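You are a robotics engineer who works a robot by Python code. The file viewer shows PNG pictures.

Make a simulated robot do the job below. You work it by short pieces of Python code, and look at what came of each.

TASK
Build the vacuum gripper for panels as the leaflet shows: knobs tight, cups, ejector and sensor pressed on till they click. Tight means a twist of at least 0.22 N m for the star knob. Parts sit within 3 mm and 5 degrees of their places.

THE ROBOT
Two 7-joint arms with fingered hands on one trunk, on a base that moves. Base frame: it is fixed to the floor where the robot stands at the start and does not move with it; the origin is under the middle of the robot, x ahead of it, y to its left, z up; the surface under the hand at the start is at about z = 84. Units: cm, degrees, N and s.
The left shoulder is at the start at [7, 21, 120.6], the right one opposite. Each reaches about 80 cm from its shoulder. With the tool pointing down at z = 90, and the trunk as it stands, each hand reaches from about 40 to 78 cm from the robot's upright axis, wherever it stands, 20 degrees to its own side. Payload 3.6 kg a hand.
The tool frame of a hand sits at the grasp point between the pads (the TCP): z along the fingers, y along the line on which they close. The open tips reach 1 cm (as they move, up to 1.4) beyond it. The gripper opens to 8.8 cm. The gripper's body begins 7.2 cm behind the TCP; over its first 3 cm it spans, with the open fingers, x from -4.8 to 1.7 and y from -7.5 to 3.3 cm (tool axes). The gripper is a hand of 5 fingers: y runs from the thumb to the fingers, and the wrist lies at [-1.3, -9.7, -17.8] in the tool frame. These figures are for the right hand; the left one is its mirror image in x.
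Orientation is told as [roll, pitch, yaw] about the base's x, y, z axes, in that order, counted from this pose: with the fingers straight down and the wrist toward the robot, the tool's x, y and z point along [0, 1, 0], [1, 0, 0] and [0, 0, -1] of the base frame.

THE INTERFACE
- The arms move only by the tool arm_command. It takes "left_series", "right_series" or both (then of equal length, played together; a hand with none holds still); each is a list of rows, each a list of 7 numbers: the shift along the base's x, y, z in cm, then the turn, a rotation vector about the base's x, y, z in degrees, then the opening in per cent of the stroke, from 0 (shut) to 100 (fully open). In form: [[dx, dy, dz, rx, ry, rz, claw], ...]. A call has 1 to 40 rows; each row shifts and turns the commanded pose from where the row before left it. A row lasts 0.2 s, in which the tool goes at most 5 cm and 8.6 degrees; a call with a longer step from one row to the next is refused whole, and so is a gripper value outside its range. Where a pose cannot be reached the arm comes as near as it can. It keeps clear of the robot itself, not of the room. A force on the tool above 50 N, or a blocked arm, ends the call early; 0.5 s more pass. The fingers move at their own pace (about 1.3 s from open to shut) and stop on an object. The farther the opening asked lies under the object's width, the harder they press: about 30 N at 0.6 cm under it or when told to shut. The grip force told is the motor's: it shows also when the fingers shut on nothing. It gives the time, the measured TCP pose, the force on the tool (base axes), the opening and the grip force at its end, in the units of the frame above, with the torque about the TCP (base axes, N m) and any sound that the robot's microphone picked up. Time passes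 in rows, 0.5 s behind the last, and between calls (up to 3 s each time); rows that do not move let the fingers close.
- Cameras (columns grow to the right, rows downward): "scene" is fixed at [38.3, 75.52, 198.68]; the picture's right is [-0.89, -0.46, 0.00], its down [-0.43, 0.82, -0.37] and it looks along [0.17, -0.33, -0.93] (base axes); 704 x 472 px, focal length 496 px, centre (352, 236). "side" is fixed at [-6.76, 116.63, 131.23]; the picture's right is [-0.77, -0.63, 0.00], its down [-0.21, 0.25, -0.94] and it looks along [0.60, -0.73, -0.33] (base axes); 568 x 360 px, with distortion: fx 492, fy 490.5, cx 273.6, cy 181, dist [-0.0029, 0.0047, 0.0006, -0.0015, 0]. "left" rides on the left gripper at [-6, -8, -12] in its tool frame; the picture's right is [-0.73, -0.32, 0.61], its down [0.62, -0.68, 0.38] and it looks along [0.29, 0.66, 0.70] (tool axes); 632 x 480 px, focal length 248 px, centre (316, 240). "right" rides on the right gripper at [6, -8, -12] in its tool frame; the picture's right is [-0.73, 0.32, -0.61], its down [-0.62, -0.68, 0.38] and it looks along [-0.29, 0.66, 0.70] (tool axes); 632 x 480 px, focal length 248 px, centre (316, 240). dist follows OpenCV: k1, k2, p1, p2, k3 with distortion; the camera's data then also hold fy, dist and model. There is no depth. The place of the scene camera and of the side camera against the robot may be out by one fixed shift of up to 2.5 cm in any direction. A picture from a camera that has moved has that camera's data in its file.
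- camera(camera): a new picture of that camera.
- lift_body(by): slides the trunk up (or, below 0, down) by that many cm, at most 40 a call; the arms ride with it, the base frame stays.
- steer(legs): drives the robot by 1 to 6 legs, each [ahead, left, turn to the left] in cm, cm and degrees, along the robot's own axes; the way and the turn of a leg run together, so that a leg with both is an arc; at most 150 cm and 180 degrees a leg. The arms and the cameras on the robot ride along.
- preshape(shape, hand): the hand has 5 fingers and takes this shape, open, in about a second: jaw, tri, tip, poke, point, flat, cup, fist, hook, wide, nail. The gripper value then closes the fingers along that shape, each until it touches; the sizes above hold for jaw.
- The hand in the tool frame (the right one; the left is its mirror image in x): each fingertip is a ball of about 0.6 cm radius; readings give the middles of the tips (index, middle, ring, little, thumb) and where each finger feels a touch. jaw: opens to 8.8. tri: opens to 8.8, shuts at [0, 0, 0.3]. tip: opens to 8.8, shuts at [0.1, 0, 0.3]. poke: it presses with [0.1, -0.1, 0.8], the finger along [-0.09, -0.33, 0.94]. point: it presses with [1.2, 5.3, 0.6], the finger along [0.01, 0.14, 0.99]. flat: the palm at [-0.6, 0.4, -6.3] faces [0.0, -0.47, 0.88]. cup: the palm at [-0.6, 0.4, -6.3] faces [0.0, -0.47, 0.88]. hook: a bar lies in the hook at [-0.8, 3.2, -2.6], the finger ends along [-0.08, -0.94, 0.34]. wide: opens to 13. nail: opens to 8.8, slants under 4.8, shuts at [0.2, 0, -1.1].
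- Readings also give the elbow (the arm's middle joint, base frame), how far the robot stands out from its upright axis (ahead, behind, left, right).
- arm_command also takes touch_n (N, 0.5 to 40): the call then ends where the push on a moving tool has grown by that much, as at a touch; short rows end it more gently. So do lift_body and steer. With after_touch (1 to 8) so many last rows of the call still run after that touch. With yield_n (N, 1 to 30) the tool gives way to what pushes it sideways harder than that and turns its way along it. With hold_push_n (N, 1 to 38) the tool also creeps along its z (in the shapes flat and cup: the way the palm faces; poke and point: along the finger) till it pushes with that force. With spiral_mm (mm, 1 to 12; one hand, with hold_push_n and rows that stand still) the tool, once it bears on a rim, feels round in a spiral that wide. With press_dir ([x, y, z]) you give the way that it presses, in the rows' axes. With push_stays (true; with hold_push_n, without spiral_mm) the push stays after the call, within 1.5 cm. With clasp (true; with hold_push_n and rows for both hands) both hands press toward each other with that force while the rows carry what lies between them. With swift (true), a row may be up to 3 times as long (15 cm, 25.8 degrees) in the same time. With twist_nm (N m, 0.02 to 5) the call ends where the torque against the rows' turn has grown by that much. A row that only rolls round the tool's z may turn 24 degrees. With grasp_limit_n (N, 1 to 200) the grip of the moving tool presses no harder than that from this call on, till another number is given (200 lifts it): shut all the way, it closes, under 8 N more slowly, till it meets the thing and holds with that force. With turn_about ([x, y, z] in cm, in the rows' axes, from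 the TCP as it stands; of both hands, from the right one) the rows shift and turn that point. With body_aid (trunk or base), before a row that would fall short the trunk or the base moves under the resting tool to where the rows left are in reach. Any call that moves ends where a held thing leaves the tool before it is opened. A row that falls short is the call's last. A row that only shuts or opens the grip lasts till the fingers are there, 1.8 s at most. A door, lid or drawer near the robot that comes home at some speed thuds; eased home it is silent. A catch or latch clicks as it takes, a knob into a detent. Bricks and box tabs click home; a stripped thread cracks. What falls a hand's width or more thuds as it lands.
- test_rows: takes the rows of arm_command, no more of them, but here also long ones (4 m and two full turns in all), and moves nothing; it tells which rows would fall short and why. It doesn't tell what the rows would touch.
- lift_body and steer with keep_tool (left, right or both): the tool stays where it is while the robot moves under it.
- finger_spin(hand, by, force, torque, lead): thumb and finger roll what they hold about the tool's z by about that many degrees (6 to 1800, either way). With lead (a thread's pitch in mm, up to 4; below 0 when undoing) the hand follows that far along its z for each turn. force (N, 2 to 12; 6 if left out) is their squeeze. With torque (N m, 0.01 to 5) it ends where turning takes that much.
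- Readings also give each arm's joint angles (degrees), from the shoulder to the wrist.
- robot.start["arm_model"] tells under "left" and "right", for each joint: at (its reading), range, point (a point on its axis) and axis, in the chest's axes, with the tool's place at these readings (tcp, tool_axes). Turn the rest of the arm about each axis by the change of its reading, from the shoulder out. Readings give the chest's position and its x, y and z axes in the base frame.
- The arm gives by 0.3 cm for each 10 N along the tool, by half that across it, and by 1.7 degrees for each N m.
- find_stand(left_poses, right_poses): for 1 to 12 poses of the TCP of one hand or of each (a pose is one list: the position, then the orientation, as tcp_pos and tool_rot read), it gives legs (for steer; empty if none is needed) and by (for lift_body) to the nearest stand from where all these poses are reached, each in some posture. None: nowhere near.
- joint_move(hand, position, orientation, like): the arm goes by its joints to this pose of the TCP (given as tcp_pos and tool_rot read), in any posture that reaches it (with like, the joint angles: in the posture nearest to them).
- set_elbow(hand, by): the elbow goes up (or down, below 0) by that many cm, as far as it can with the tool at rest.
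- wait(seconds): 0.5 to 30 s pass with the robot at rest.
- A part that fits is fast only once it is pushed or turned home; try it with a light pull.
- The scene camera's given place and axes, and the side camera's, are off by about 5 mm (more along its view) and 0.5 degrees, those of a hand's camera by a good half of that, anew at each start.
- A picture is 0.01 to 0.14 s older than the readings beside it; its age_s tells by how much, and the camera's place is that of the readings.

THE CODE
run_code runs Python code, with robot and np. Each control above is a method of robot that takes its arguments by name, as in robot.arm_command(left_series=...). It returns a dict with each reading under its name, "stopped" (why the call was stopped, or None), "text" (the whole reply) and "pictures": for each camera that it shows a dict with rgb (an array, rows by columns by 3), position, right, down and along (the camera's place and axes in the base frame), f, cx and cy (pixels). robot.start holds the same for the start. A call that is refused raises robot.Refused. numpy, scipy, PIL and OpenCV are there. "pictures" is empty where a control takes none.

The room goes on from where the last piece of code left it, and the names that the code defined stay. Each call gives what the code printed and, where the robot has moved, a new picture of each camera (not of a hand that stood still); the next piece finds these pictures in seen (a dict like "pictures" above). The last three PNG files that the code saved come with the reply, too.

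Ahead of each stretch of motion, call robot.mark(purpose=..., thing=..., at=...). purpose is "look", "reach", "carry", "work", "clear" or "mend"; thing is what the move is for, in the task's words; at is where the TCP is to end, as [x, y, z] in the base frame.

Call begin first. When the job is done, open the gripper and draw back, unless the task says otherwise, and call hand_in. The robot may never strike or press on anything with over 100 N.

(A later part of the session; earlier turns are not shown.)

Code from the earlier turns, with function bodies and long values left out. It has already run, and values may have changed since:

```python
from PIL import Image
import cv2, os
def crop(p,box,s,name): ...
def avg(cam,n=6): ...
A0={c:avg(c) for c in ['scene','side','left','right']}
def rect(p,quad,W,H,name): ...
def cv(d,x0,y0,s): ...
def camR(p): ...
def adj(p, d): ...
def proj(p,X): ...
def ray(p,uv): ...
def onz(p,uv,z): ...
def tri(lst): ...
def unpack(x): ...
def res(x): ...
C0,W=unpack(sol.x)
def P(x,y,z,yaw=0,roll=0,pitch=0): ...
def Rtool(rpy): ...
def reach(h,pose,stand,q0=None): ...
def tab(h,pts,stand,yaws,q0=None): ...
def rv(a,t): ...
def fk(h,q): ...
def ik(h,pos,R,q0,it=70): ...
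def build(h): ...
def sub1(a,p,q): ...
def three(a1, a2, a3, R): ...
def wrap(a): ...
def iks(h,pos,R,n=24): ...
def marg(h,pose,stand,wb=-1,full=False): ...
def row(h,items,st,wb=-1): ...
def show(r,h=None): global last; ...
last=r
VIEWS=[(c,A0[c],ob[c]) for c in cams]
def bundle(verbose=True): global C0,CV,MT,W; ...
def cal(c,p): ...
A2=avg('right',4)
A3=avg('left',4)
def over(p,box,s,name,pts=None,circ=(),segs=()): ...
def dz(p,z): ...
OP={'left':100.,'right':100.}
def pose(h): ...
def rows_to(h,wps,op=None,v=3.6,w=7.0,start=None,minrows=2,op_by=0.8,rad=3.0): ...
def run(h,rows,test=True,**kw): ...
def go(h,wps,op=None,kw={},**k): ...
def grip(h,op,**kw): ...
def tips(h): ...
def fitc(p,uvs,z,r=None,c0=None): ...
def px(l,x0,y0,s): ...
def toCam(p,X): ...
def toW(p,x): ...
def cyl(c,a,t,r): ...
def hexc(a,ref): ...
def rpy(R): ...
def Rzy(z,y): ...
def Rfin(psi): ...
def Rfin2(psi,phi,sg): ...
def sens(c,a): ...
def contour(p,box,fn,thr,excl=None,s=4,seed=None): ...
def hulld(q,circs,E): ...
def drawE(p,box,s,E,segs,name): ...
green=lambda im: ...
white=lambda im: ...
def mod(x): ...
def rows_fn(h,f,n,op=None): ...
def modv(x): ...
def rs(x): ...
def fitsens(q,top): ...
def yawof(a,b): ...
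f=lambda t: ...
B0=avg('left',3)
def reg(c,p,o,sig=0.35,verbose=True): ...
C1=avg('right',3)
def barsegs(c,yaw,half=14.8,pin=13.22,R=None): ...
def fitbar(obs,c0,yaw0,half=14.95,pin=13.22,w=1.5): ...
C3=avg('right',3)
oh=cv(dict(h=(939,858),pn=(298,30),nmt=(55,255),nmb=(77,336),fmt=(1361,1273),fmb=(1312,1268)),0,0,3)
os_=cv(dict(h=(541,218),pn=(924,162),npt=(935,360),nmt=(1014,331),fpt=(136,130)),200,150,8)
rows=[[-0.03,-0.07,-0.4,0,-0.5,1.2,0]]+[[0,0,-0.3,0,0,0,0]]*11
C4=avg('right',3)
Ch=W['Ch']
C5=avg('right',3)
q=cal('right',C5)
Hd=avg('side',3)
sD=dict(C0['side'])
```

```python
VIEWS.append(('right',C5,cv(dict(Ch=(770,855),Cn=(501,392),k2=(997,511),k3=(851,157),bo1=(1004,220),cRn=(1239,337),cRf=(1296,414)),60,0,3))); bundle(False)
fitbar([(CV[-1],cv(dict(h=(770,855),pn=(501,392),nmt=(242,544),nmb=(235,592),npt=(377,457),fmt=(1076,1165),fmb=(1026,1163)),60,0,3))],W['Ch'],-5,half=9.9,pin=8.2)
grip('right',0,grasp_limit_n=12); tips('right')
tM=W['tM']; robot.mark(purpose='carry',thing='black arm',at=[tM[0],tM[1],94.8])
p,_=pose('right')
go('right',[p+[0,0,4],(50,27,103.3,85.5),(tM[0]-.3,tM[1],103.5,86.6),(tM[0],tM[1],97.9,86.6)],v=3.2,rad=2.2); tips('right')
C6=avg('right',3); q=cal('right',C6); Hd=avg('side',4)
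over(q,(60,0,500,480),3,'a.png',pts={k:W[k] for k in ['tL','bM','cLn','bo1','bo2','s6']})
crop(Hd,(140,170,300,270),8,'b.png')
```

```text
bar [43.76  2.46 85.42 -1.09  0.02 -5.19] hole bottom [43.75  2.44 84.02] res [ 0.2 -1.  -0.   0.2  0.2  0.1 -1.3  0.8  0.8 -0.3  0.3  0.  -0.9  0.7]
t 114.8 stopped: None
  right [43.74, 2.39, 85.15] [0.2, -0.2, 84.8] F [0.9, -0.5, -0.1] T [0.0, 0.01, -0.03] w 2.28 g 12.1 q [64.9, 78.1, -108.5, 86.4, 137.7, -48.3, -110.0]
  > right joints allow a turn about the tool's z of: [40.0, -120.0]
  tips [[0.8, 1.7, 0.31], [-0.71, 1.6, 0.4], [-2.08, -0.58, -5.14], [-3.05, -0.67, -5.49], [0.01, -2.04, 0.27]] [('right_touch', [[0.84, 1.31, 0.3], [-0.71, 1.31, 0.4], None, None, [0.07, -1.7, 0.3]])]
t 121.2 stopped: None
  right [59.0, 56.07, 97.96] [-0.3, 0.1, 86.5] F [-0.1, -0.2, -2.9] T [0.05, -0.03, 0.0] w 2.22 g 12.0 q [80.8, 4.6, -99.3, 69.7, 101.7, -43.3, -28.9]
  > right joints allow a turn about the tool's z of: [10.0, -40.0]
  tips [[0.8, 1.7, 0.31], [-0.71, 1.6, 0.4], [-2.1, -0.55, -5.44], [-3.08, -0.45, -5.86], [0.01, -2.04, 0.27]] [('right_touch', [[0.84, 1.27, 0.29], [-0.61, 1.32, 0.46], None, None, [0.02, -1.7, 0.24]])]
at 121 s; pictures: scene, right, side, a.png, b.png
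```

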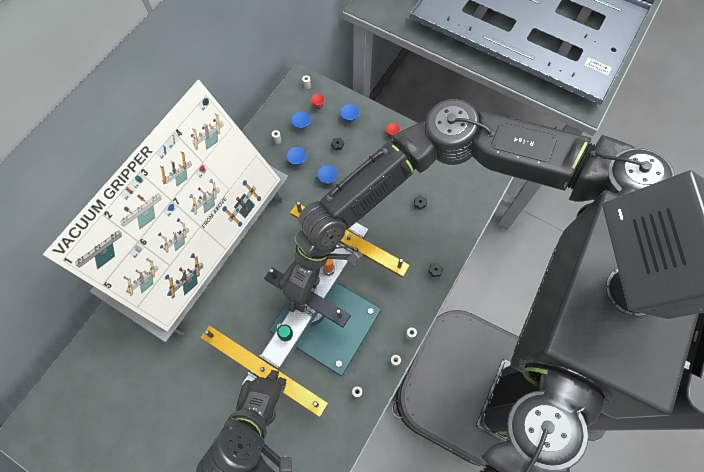

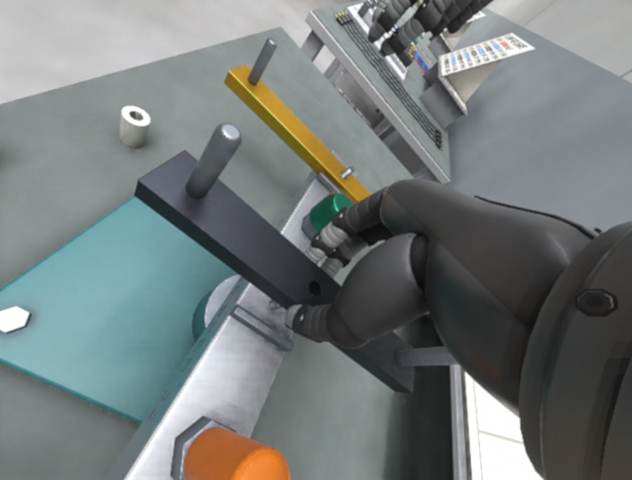

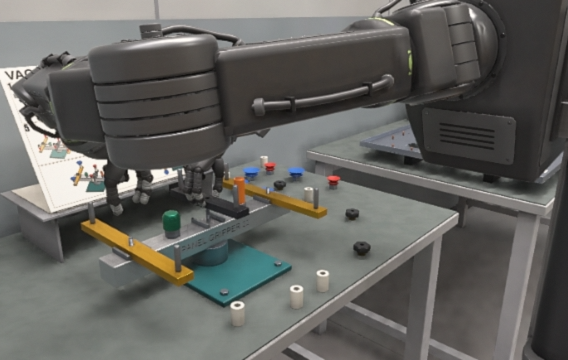

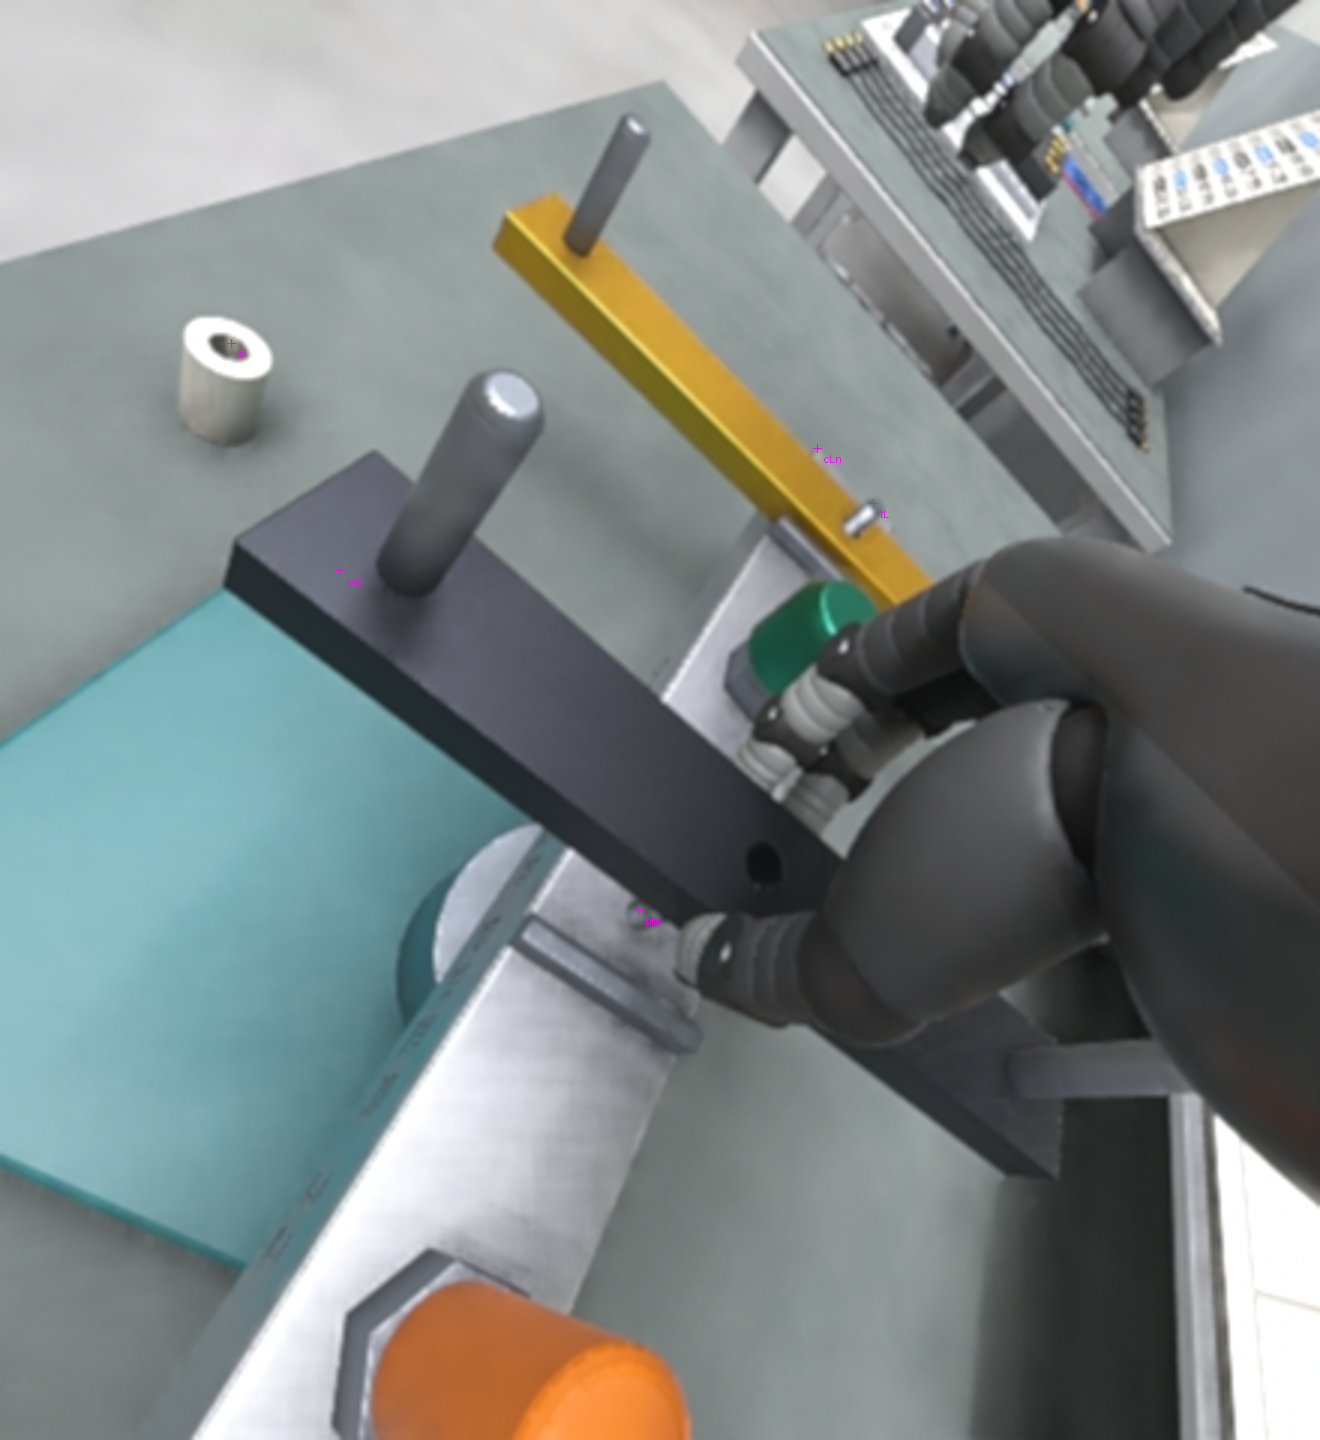

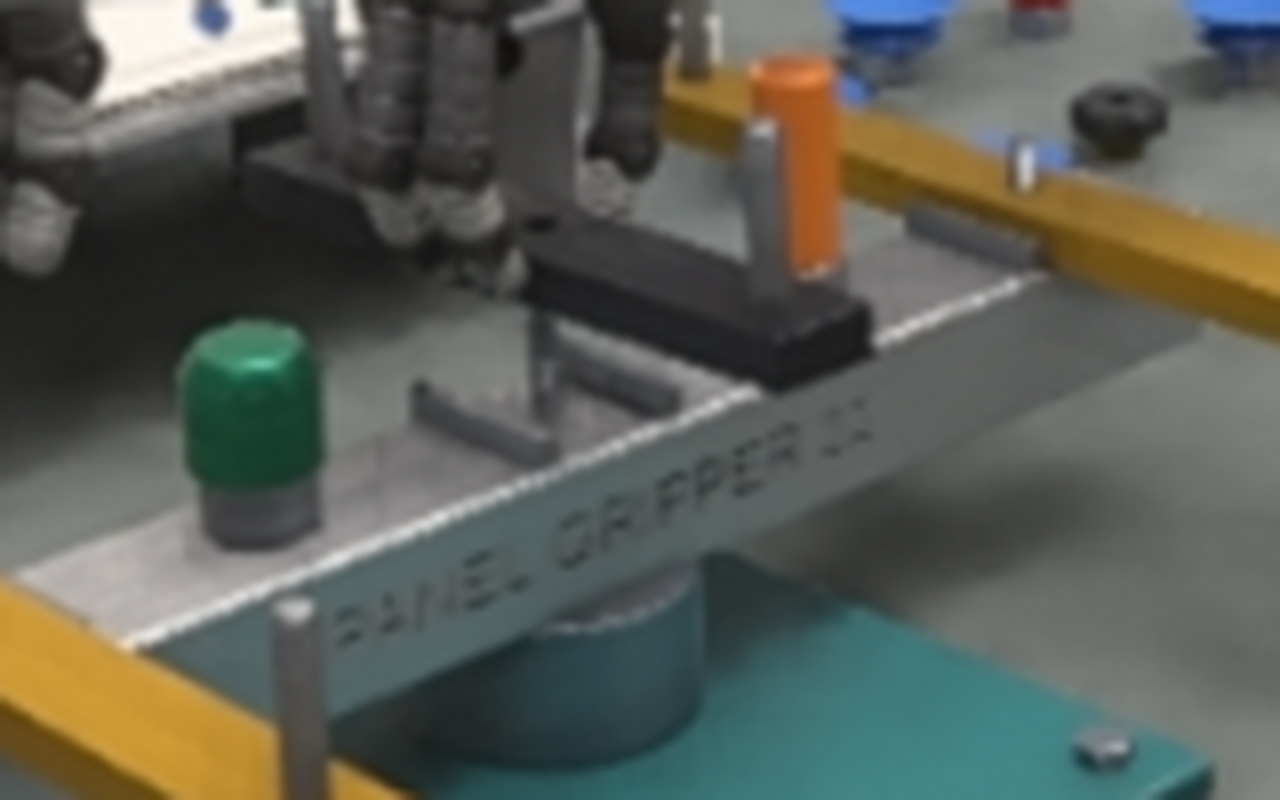

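```python
o=cv(dict(s6=(228,348),tL=(874,505),bM=(639,915)),60,0,3); o['bo1']=(11.5,319)
q=reg('right',C6,o)
oh=cv(dict(h=(764,862),pn=(512,395),nmt=(235,541),nmb=(224,587),npt=(373,450),fmt=(1059,1177),fmb=(1007,1175)),60,0,3)
os_=cv(dict(h=(540,223),pn=(764,128),npt=(777,344),nmt=(870,305)),140,170,8)
x,hb=fitbar([(q,oh),(C0['side'],os_)],[59,56,98.1],-3.4,half=9.9,pin=8.2); print(W['tM'])
d=W['tM']-hb
if np.hypot(*d[:2])<.4:
    rows=[[float(d[0]),float(d[1]),-0.4,float(-x[3]*.6),float(-x[4]*.6),float(-3.43-x[5]),0]]+[[0,0,-0.3,0,0,0,0]]*11
    run('right',rows,touch_n=4); tips('right')
    C7=avg('right',3); crop(C7,(200,200,420,400),5,'a.png')
```

```text
reg [ 0.01 -0.09  0.04 -0.   -0.01  0.18] [ 0.3 -0.3 -0.3  0.1  0.   0.1 -0.  -0.1]
bar [58.9  56.02 98.1  -1.68  1.51 -4.13] hole bottom [58.86 55.98 96.7 ] res [ 0.2  0.2 -0.8 -0.2  0.4 -0.7 -0.7  0.7  1.6  0.3  0.1 -0.3 -0.4 -0.   0.3  0.1 -0.4  0.5 -0.2 -0.3  0.4 -0.6]
[58.94 56.06 95.65]
t 124.1 stopped: stopped in row 12 (right hand): the force on the tool changed by as much as was asked; the commanded pose now lies on the row's line, as far along as the tool got
  right [58.88, 56.23, 94.95] [-0.9, -0.8, 87.2] F [0.2, -1.4, -3.3] T [0.02, 0.01, -0.01] w 2.25 g 12.0 q [78.0, 3.8, -100.5, 67.3, 102.0, -40.5, -32.6]
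  > right joints allow a turn about the tool's z of: [10.0, -40.0]
  > stopped in row 12 (right hand): the force on the tool changed by as much as was asked; the commanded pose now lies on the row's line, as far along as the tool got
  tips [[0.8, 1.7, 0.31], [-0.71, 1.6, 0.4], [-2.08, -0.42, -5.52], [-3.08, -0.45, -5.86], [0.01, -2.07, 0.18]] [('right_touch', [[0.78, 1.34, 0.38], [-0.68, 1.26, 0.39], None, None, [-0.06, -1.71, 0.26]])]
at 124 s; pictures: scene, right, side, a.png
```

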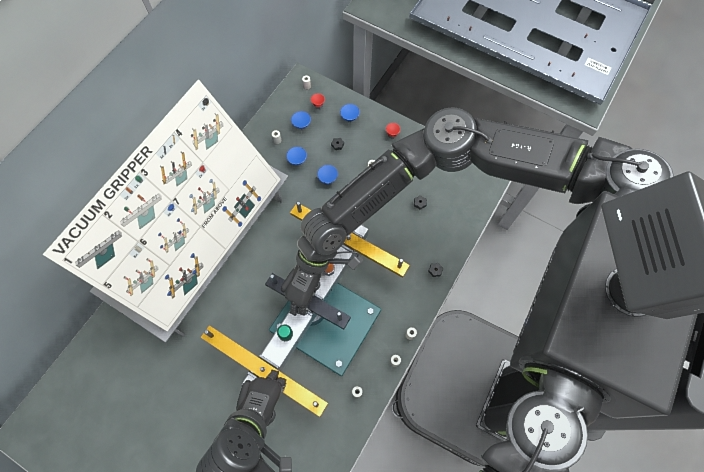

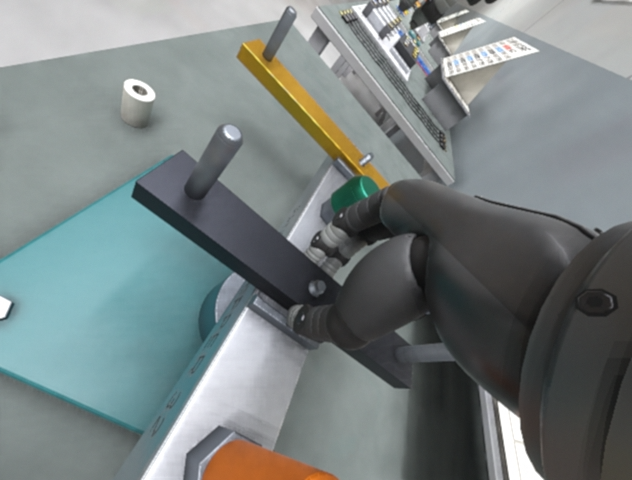

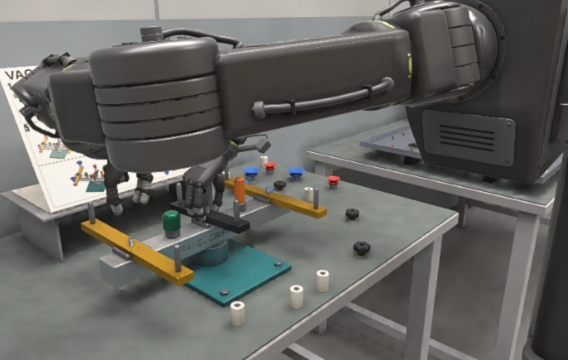

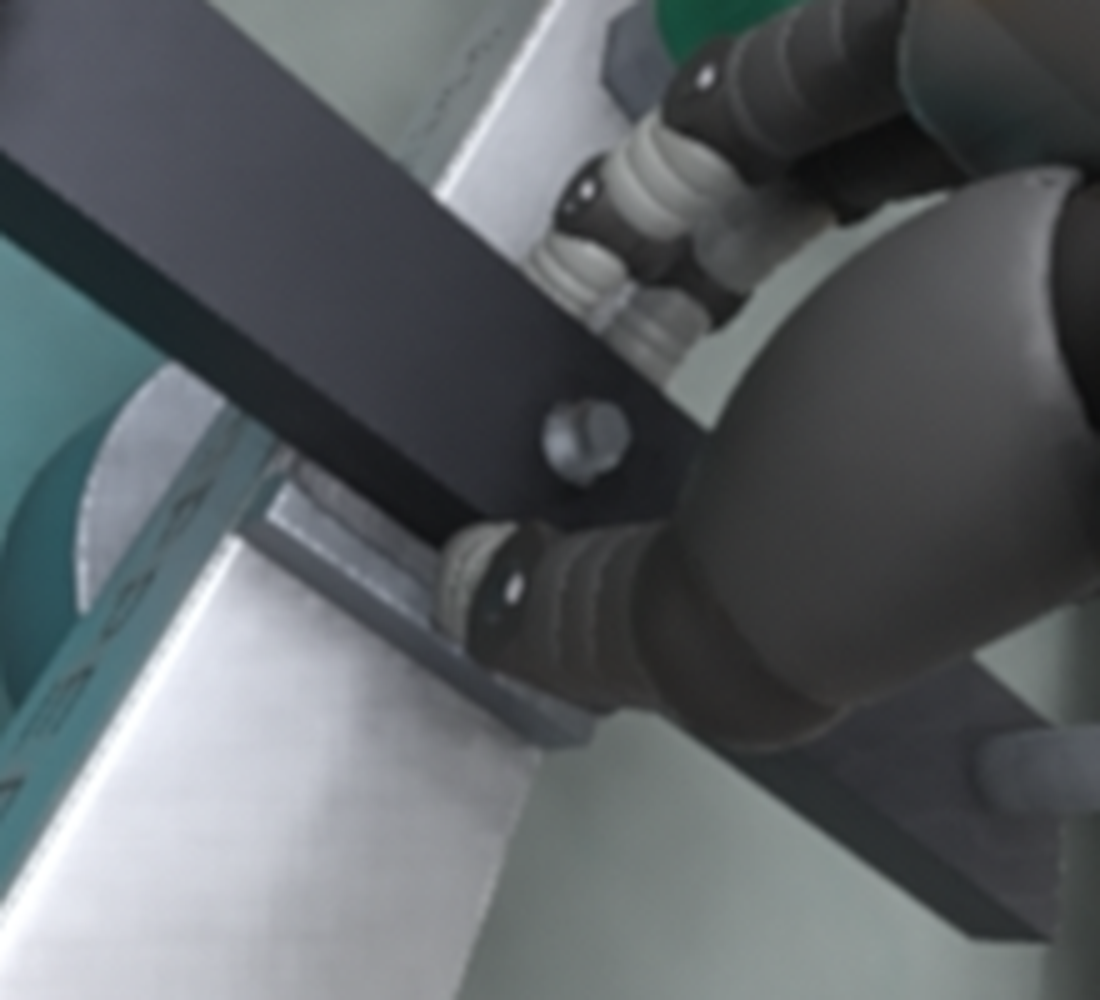

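```python
def topview(q,c,half=2.5,n=400):
    g=np.linspace(half,-half,n); X,Y=np.meshgrid(g,g,indexing='ij')   # up=+x, left=+y
    U=(proj(q,np.c_[c[0]+X.ravel(),c[1]+Y.ravel(),np.full(n*n,c[2])])-.5).astype(np.float32).reshape(n,n,2)
    return cv2.remap(q['rgb'],U[...,0],U[...,1],cv2.INTER_CUBIC)
def vw(p): return CV[[i for i,v in enumerate(VIEWS) if v[1] is p][0]]
ims=[topview(vw(B0),W['k2']),topview(vw(A0['left']),W['k3']),topview(vw(A0['right']),W['k1'])]
ims2=[topview(vw(C1),W['k2']),topview(vw(A3),W['k3']),topview(vw(A2),W['k1'])]
im=np.vstack([np.hstack(ims),np.hstack(ims2)]); Image.fromarray(np.clip(im*1.6,0,255).astype(np.uint8)).save('a.png')
def lobes(q,c,r=1.52):
    a=np.radians(np.arange(360)); U=(proj(q,c+r*np.c_[np.cos(a),np.sin(a),0*a])-.5).astype(np.float32)
    g=cv2.remap(q['rgb'].astype(np.float32),U[None,:,0],U[None,:,1],cv2.INTER_LINEAR)[0].mean(1); z=(g*np.exp(6j*a)).mean(); return round(np.degrees(np.angle(z))/6%60,1),round(abs(z),1)
print(lobes(vw(B0),W['k2']),lobes(vw(C1),W['k2']),lobes(vw(A0['left']),W['k3']),lobes(vw(A3),W['k3']),lobes(vw(A0['right']),W['k1']),lobes(vw(A2),W['k1']))
```

```text
(np.float64(58.6), np.float64(3.3)) (np.float64(24.6), np.float64(1.7)) (np.float64(36.3), np.float64(10.9)) (np.float64(33.1), np.float64(5.3)) (np.float64(58.1), np.float64(1.4)) (np.float64(2.9), np.float64(2.1))
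at 124 s; pictures: a.png
```

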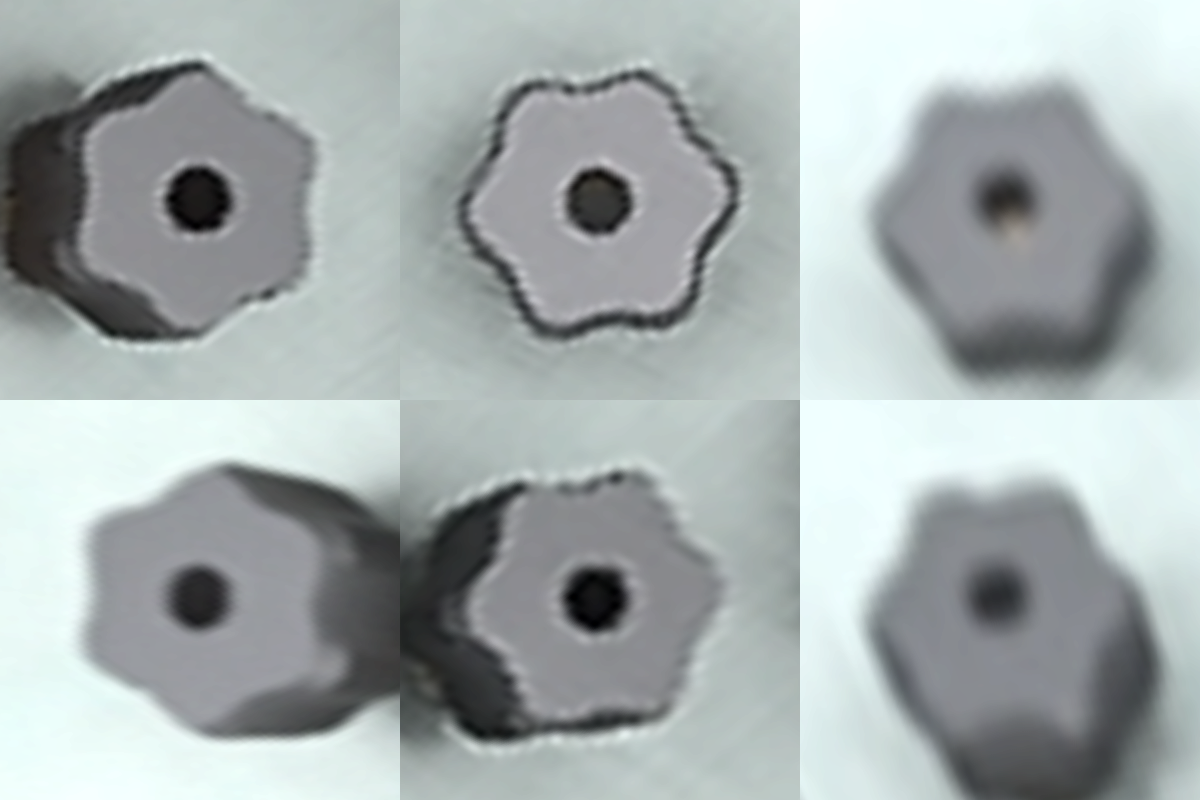

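```python
robot.mark(purpose='clear',thing='black arm',at=[58.9,56,103])
run('right',[[0,0,0,0,0,0,28],[0,0,0,0,0,0,34],[0,0,0,0,0,0,42]],test=False)
k2=W['k2']; robot.mark(purpose='reach',thing='star knob',at=[k2[0],k2[1],85.9])
go('right',[(58.9,56.2,103.3),(52,33,103,87),(k2[0],k2[1]+.5,96,87),(k2[0],k2[1],91,87)],op=70,rad=2.5)
r=show(robot.preshape(shape='tip',hand='right'),'right'); OP['right']=100
N0=avg('right',3); q=cal('right',N0); Hd=avg('side',3)
over(q,(180,180,400,400),5,'a.png',pts={k:W[k] for k in ['k2']},circ=[(k2,1.72)])
sD=dict(C0['side']); sD['rgb']=Hd['rgb']; over(sD,(160,175,270,245),10,'b.png',segs=barsegs(dz(W['tM'],94.4),-3.43,9.9,8.2))
```

```text
t 126.0 stopped: None
  right [58.91, 56.23, 94.91] [-0.9, -0.8, 87.2] F [1.3, -0.4, 0.0] T [-0.01, 0.0, -0.04] w 3.76 g 0.1 q [77.8, 3.8, -100.4, 67.1, 102.1, -40.6, -32.8]
  > right joints allow a turn about the tool's z of: [10.0, -40.0]
t 130.8 stopped: None
  right [48.18, 19.04, 90.95] [0.0, -0.1, 87.3] F [-0.2, -0.9, 0.6] T [0.01, -0.04, -0.02] w 6.05 g 0.1 q [72.2, 67.8, -103.9, 106.3, 112.7, -41.4, -68.9]
  > right joints allow a turn about the tool's z of: [20.0, -160.0]
t 131.7 stopped: None
  right [48.2, 19.04, 90.96] [0.0, -0.1, 87.2] F [0.2, 0.4, -0.4] T [0.03, 0.04, -0.01] w 8.78 g 0.0 q [72.2, 67.8, -103.9, 106.3, 112.7, -41.4, -68.8]
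at 132 s; pictures: scene, right, side, a.png, b.png
```

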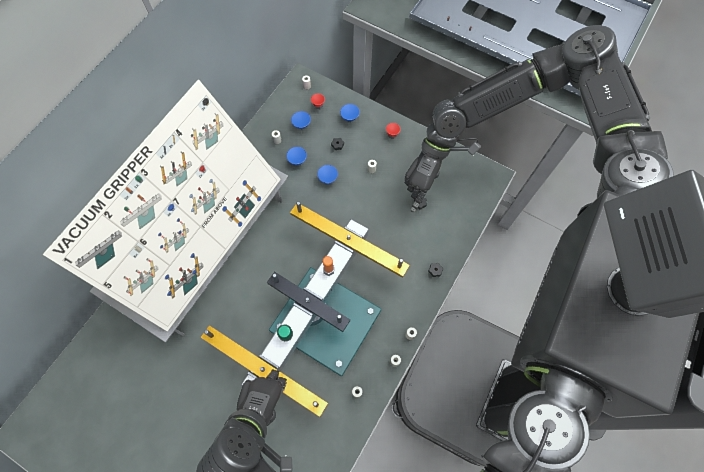

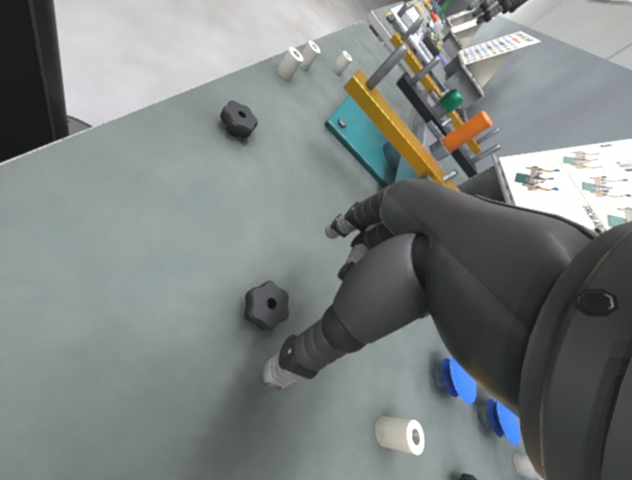

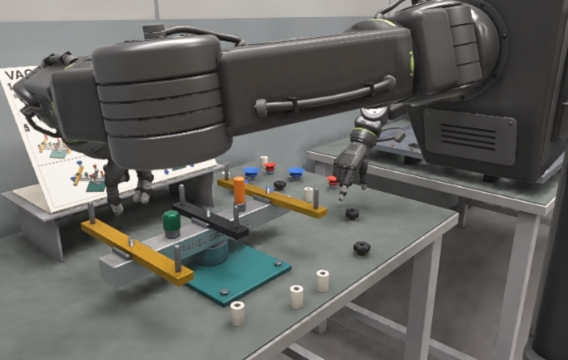

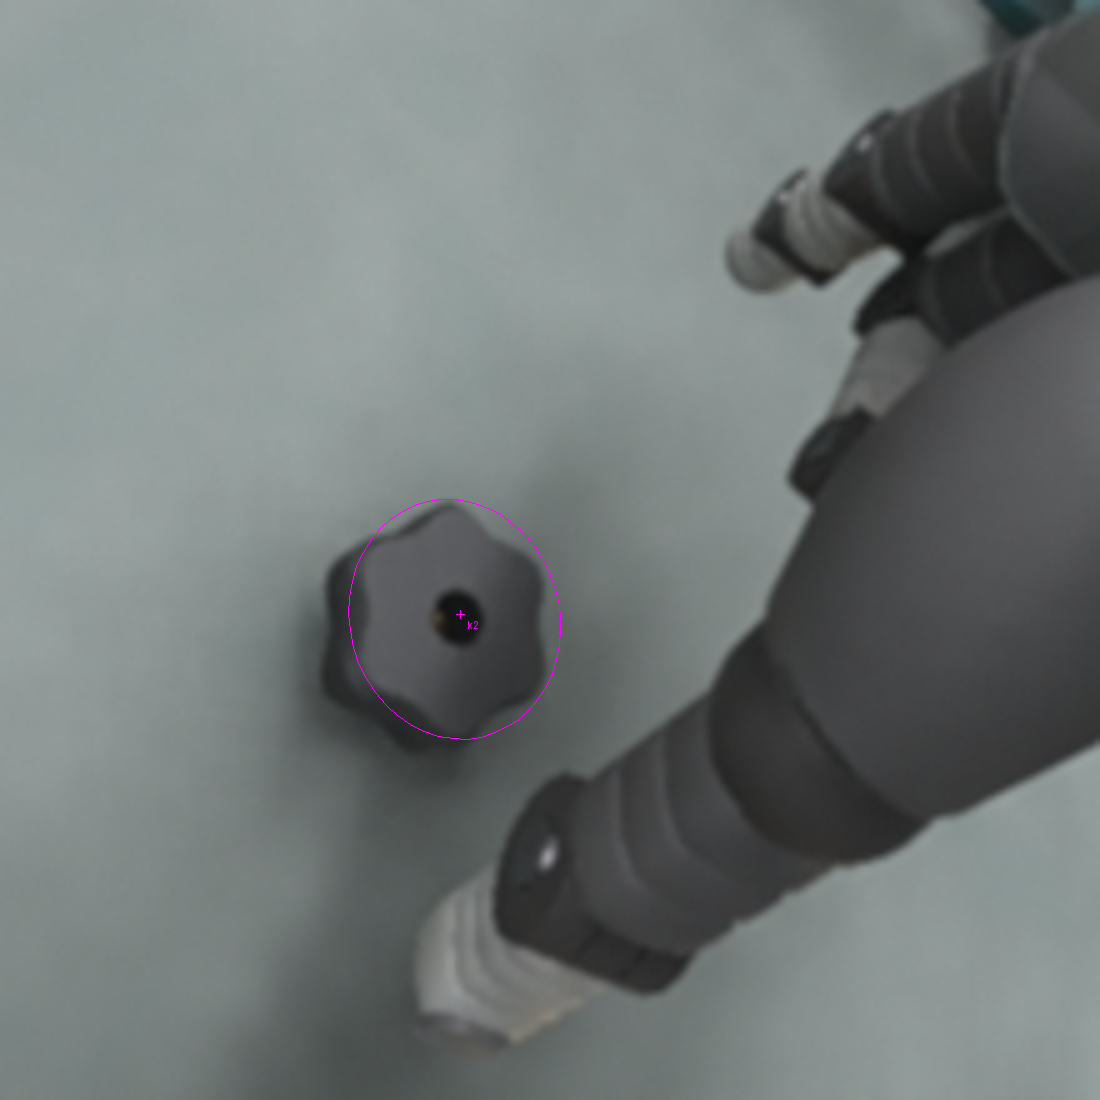

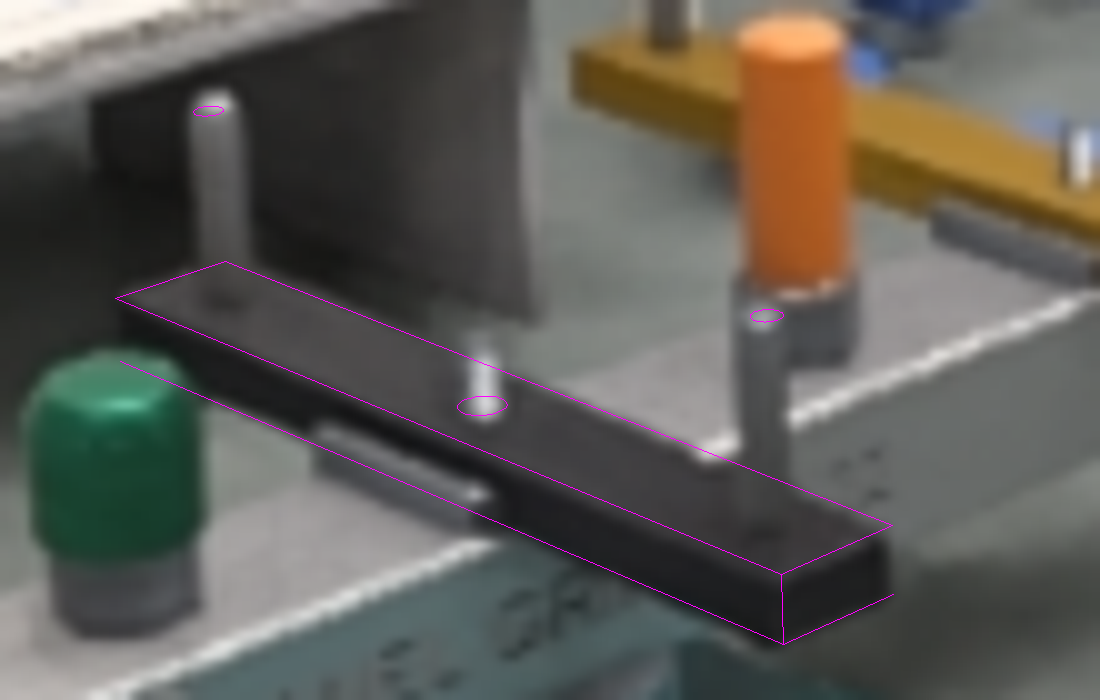

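```python
go('right',[(k2[0],k2[1],85.95,87)],op=52,v=1.5,op_by=.6)
N1=avg('right',2)
grip('right',0,grasp_limit_n=7); tips('right')
N2=avg('right',3)
if last['right_width']>2:
    tM=W['tM']; robot.mark(purpose='carry',thing='star knob',at=[tM[0],tM[1],97.4])
    p,_=pose('right')
    go('right',[p+[0,0,5],(52,33,103.3),(tM[0]-.3,tM[1],103.8),(tM[0],tM[1],98.3,80)],v=3.4,rad=2.2); tips('right')
N3=avg('right',3); q=cal('right',N3); Hd=avg('side',3)
Image.fromarray(np.hstack([np.array(crop(x,(270,240,360,330),5,'a.png')) for x in (N1,N2,N3)])).save('a.png')
over(q,(150,110,400,400),5,'b.png',pts={k:W[k] for k in ['tM','tL']},segs=barsegs(dz(W['tM'],94.4),-3.43,9.9,8.2))
crop(Hd,(180,180,240,230),14,'c.png')
```

```text
t 133.6 stopped: None
  right [47.98, 18.98, 86.07] [-0.1, -0.1, 87.2] F [0.4, -0.2, -0.1] T [0.01, 0.02, 0.01] w 4.52 g 0.0 q [65.2, 63.8, -103.4, 99.9, 114.2, -37.3, -74.9]
  > right joints allow a turn about the tool's z of: [20.0, -160.0]
t 135.2 stopped: None
  right [47.98, 18.97, 86.03] [0.0, -0.1, 87.2] F [0.1, -0.1, -0.2] T [0.01, 0.01, 0.02] w 2.86 g 7.4 q [65.2, 63.8, -103.4, 99.9, 114.2, -37.3, -74.9]
  > right joints allow a turn about the tool's z of: [20.0, -160.0]
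  tips [[-0.07, 2.11, 0.33], [-0.65, -0.26, -4.51], [-2.13, -0.57, -5.15], [-3.02, -0.58, -5.64], [-0.03, -2.24, 0.26]] [('right_touch', [[-0.1, 1.61, 0.34], None, None, None, [0.02, -1.67, 0.38]])]
t 140.3 stopped: None
  right [59.05, 56.16, 98.26] [-0.1, 0.0, 80.1] F [-0.6, 0.2, 0.2] T [0.03, 0.01, 0.03] w 3.12 g 3.1 q [84.3, 5.4, -103.5, 73.3, 99.0, -38.8, -17.3]
  > right joints allow a turn about the tool's z of: [10.0, -50.0]
  tips [[-0.07, 2.11, 0.33], [-0.75, -0.25, -4.62], [-2.05, -0.46, -5.23], [-2.98, -0.59, -5.63], [0.04, -2.15, 0.21]] [('right_touch', [[-0.09, 1.69, 0.27], None, None, None, [-0.02, -1.64, 0.17]])]
at 140 s; pictures: scene, right, side, a.png, b.png, c.png
```

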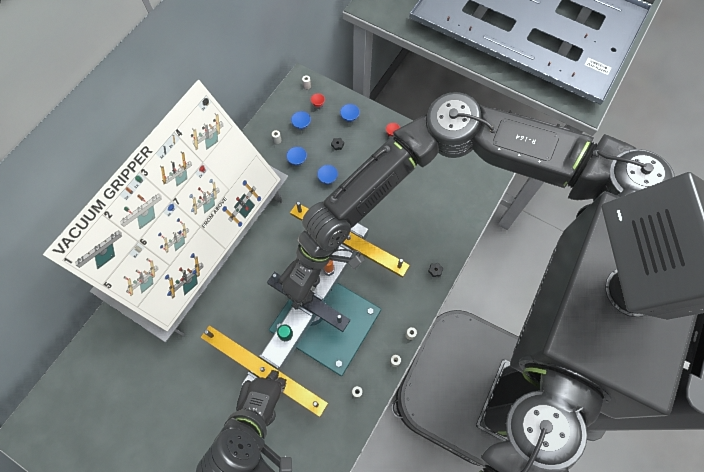

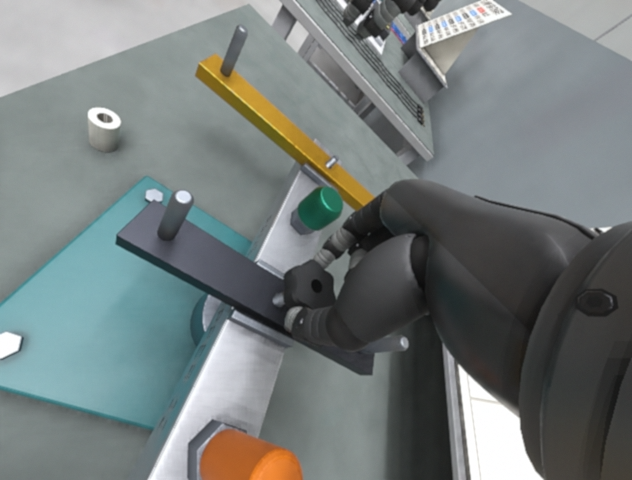

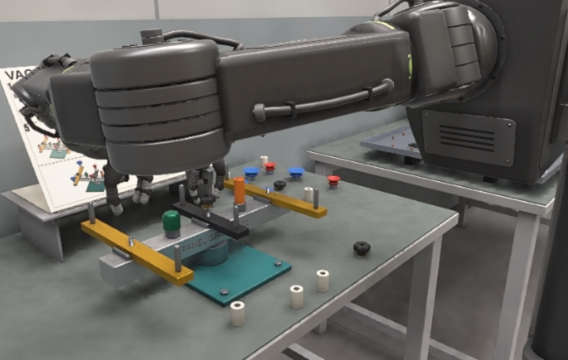

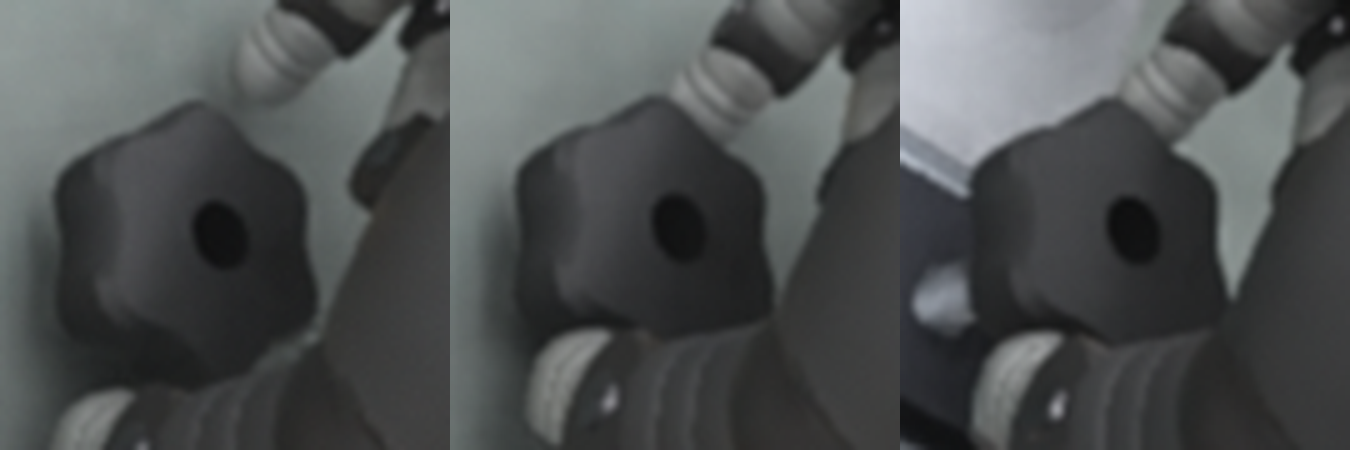

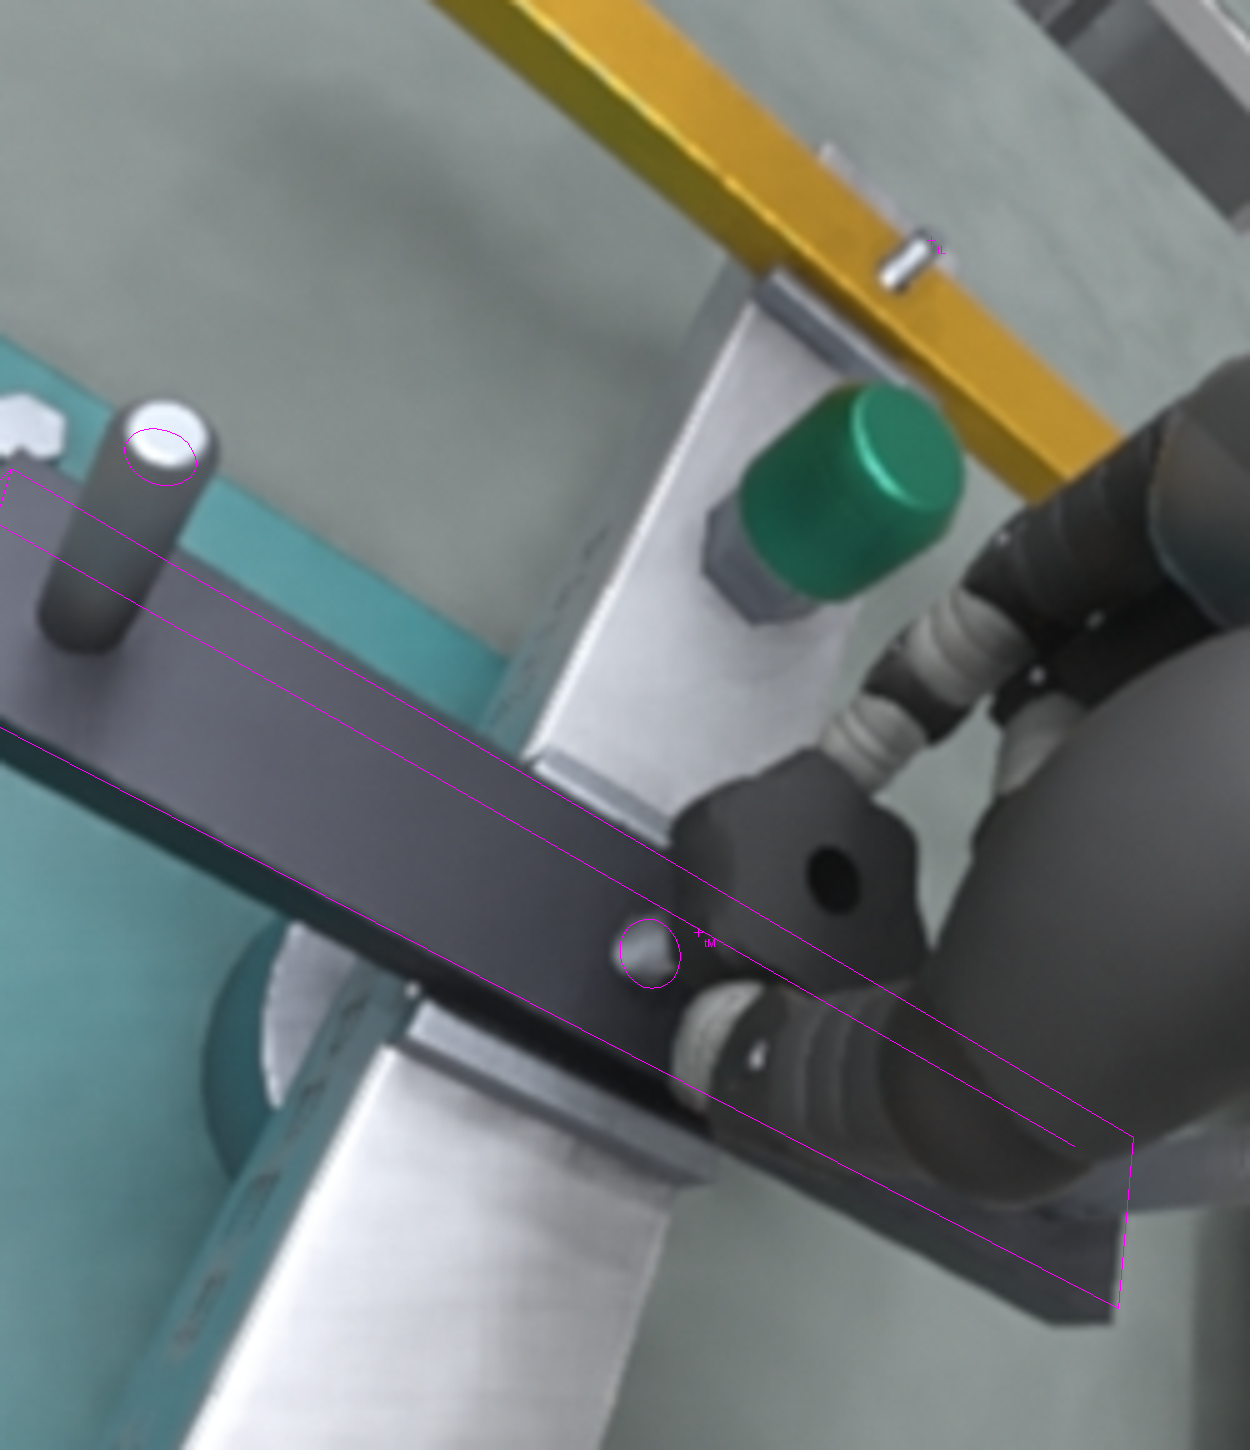

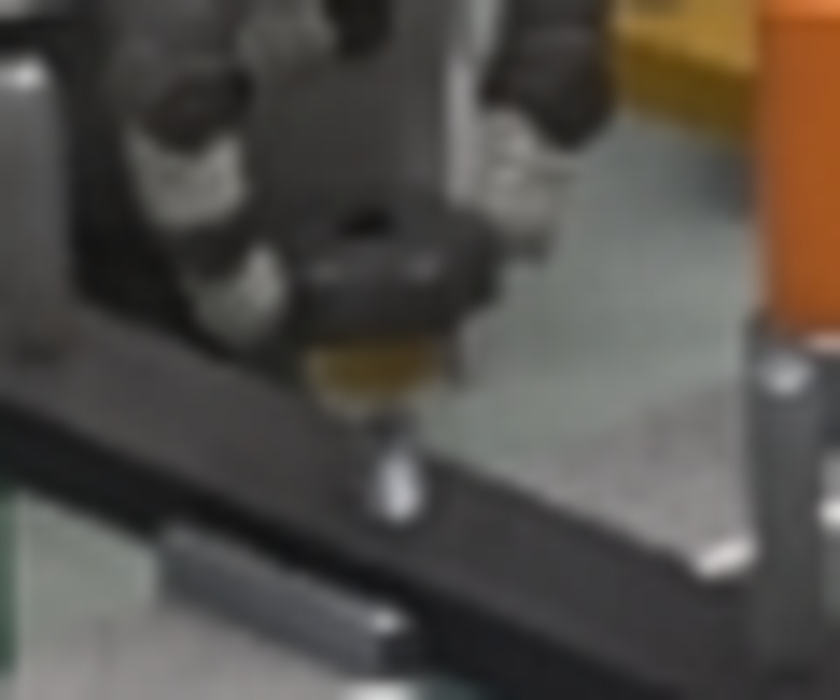

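```python
for k in 'LMR': W['h'+k]=dz(W['t'+k],94.4)
o=cv(dict(tL=(929,240),hM=(645,950)),150,110,5); o['s6']=(104.3,117.2)
q=reg('right',N3,{k:o[k] for k in ['tL','hM']})
zt=86.22+98.26-86.03
kt=onz(q,(150+833/5,110+880/5),zt); print('top',kt,'stud',W['tM'],'tri',tri([(q,(150+833/5,110+880/5)),(C0['side'],(180+367/14,180+222/14))]))
for nm,X in [('top',kt),('bot',kt-[0,0,2.2]),('stud',W['tM']),('base',W['hM'])]: print(nm,(proj(C0['side'],X)-[180,180])*14)
```

```text
reg [ 0.07  0.03 -0.02  0.01  0.   -0.03] [-0.2 -0.1  0.2  0.1]
top [59.15 56.09 98.45] stud [58.94 56.06 95.65] tri [59.17 56.1  98.46]
top [369.19 224.27]
bot [376.75 372.39]
stud [391.02 415.39]
base [395.19 498.17]
at 140 s; pictures: none, as the robot has not moved
```

```python
rows=[[-0.22,-0.03,-0.15,0,0,0,0]]+[[0,0,-0.15,0,0,0,0]]*11
run('right',rows,touch_n=3); tips('right')
N4=avg('right',3); Hd2=avg('side',3)
Image.fromarray(np.hstack([np.array(crop(x,(260,240,360,330),6,'a.png')) for x in (N3,N4)])).save('a.png')
Image.fromarray(np.hstack([np.array(crop(x,(185,185,235,230),13,'b.png')) for x in (Hd,Hd2)])).save('b.png')
```

```text
t 143.3 stopped: stopped in row 12 (right hand): the force on the tool changed by as much as was asked; the commanded pose now lies on the row's line, as far along as the tool got
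  right [58.75, 56.01, 96.92] [-0.2, 0.0, 80.1] F [1.2, -0.3, 0.8] T [0.02, 0.02, -0.02] w 2.83 g 4.3 q [82.8, 5.2, -104.0, 73.0, 97.7, -37.8, -17.1]
  > right joints allow a turn about the tool's z of: [10.0, -50.0]
  > stopped in row 12 (right hand): the force on the tool changed by as much as was asked; the commanded pose now lies on the row's line, as far along as the tool got
  tips [[-0.07, 2.11, 0.33], [-0.75, -0.25, -4.62], [-2.05, -0.46, -5.23], [-3.09, -0.65, -5.7], [-0.01, -2.23, 0.27]] [('right_touch', [[0.02, 1.75, 0.28], None, None, None, [-0.11, -1.68, 0.3]])]
at 143 s; pictures: scene, right, side, a.png, b.png
```

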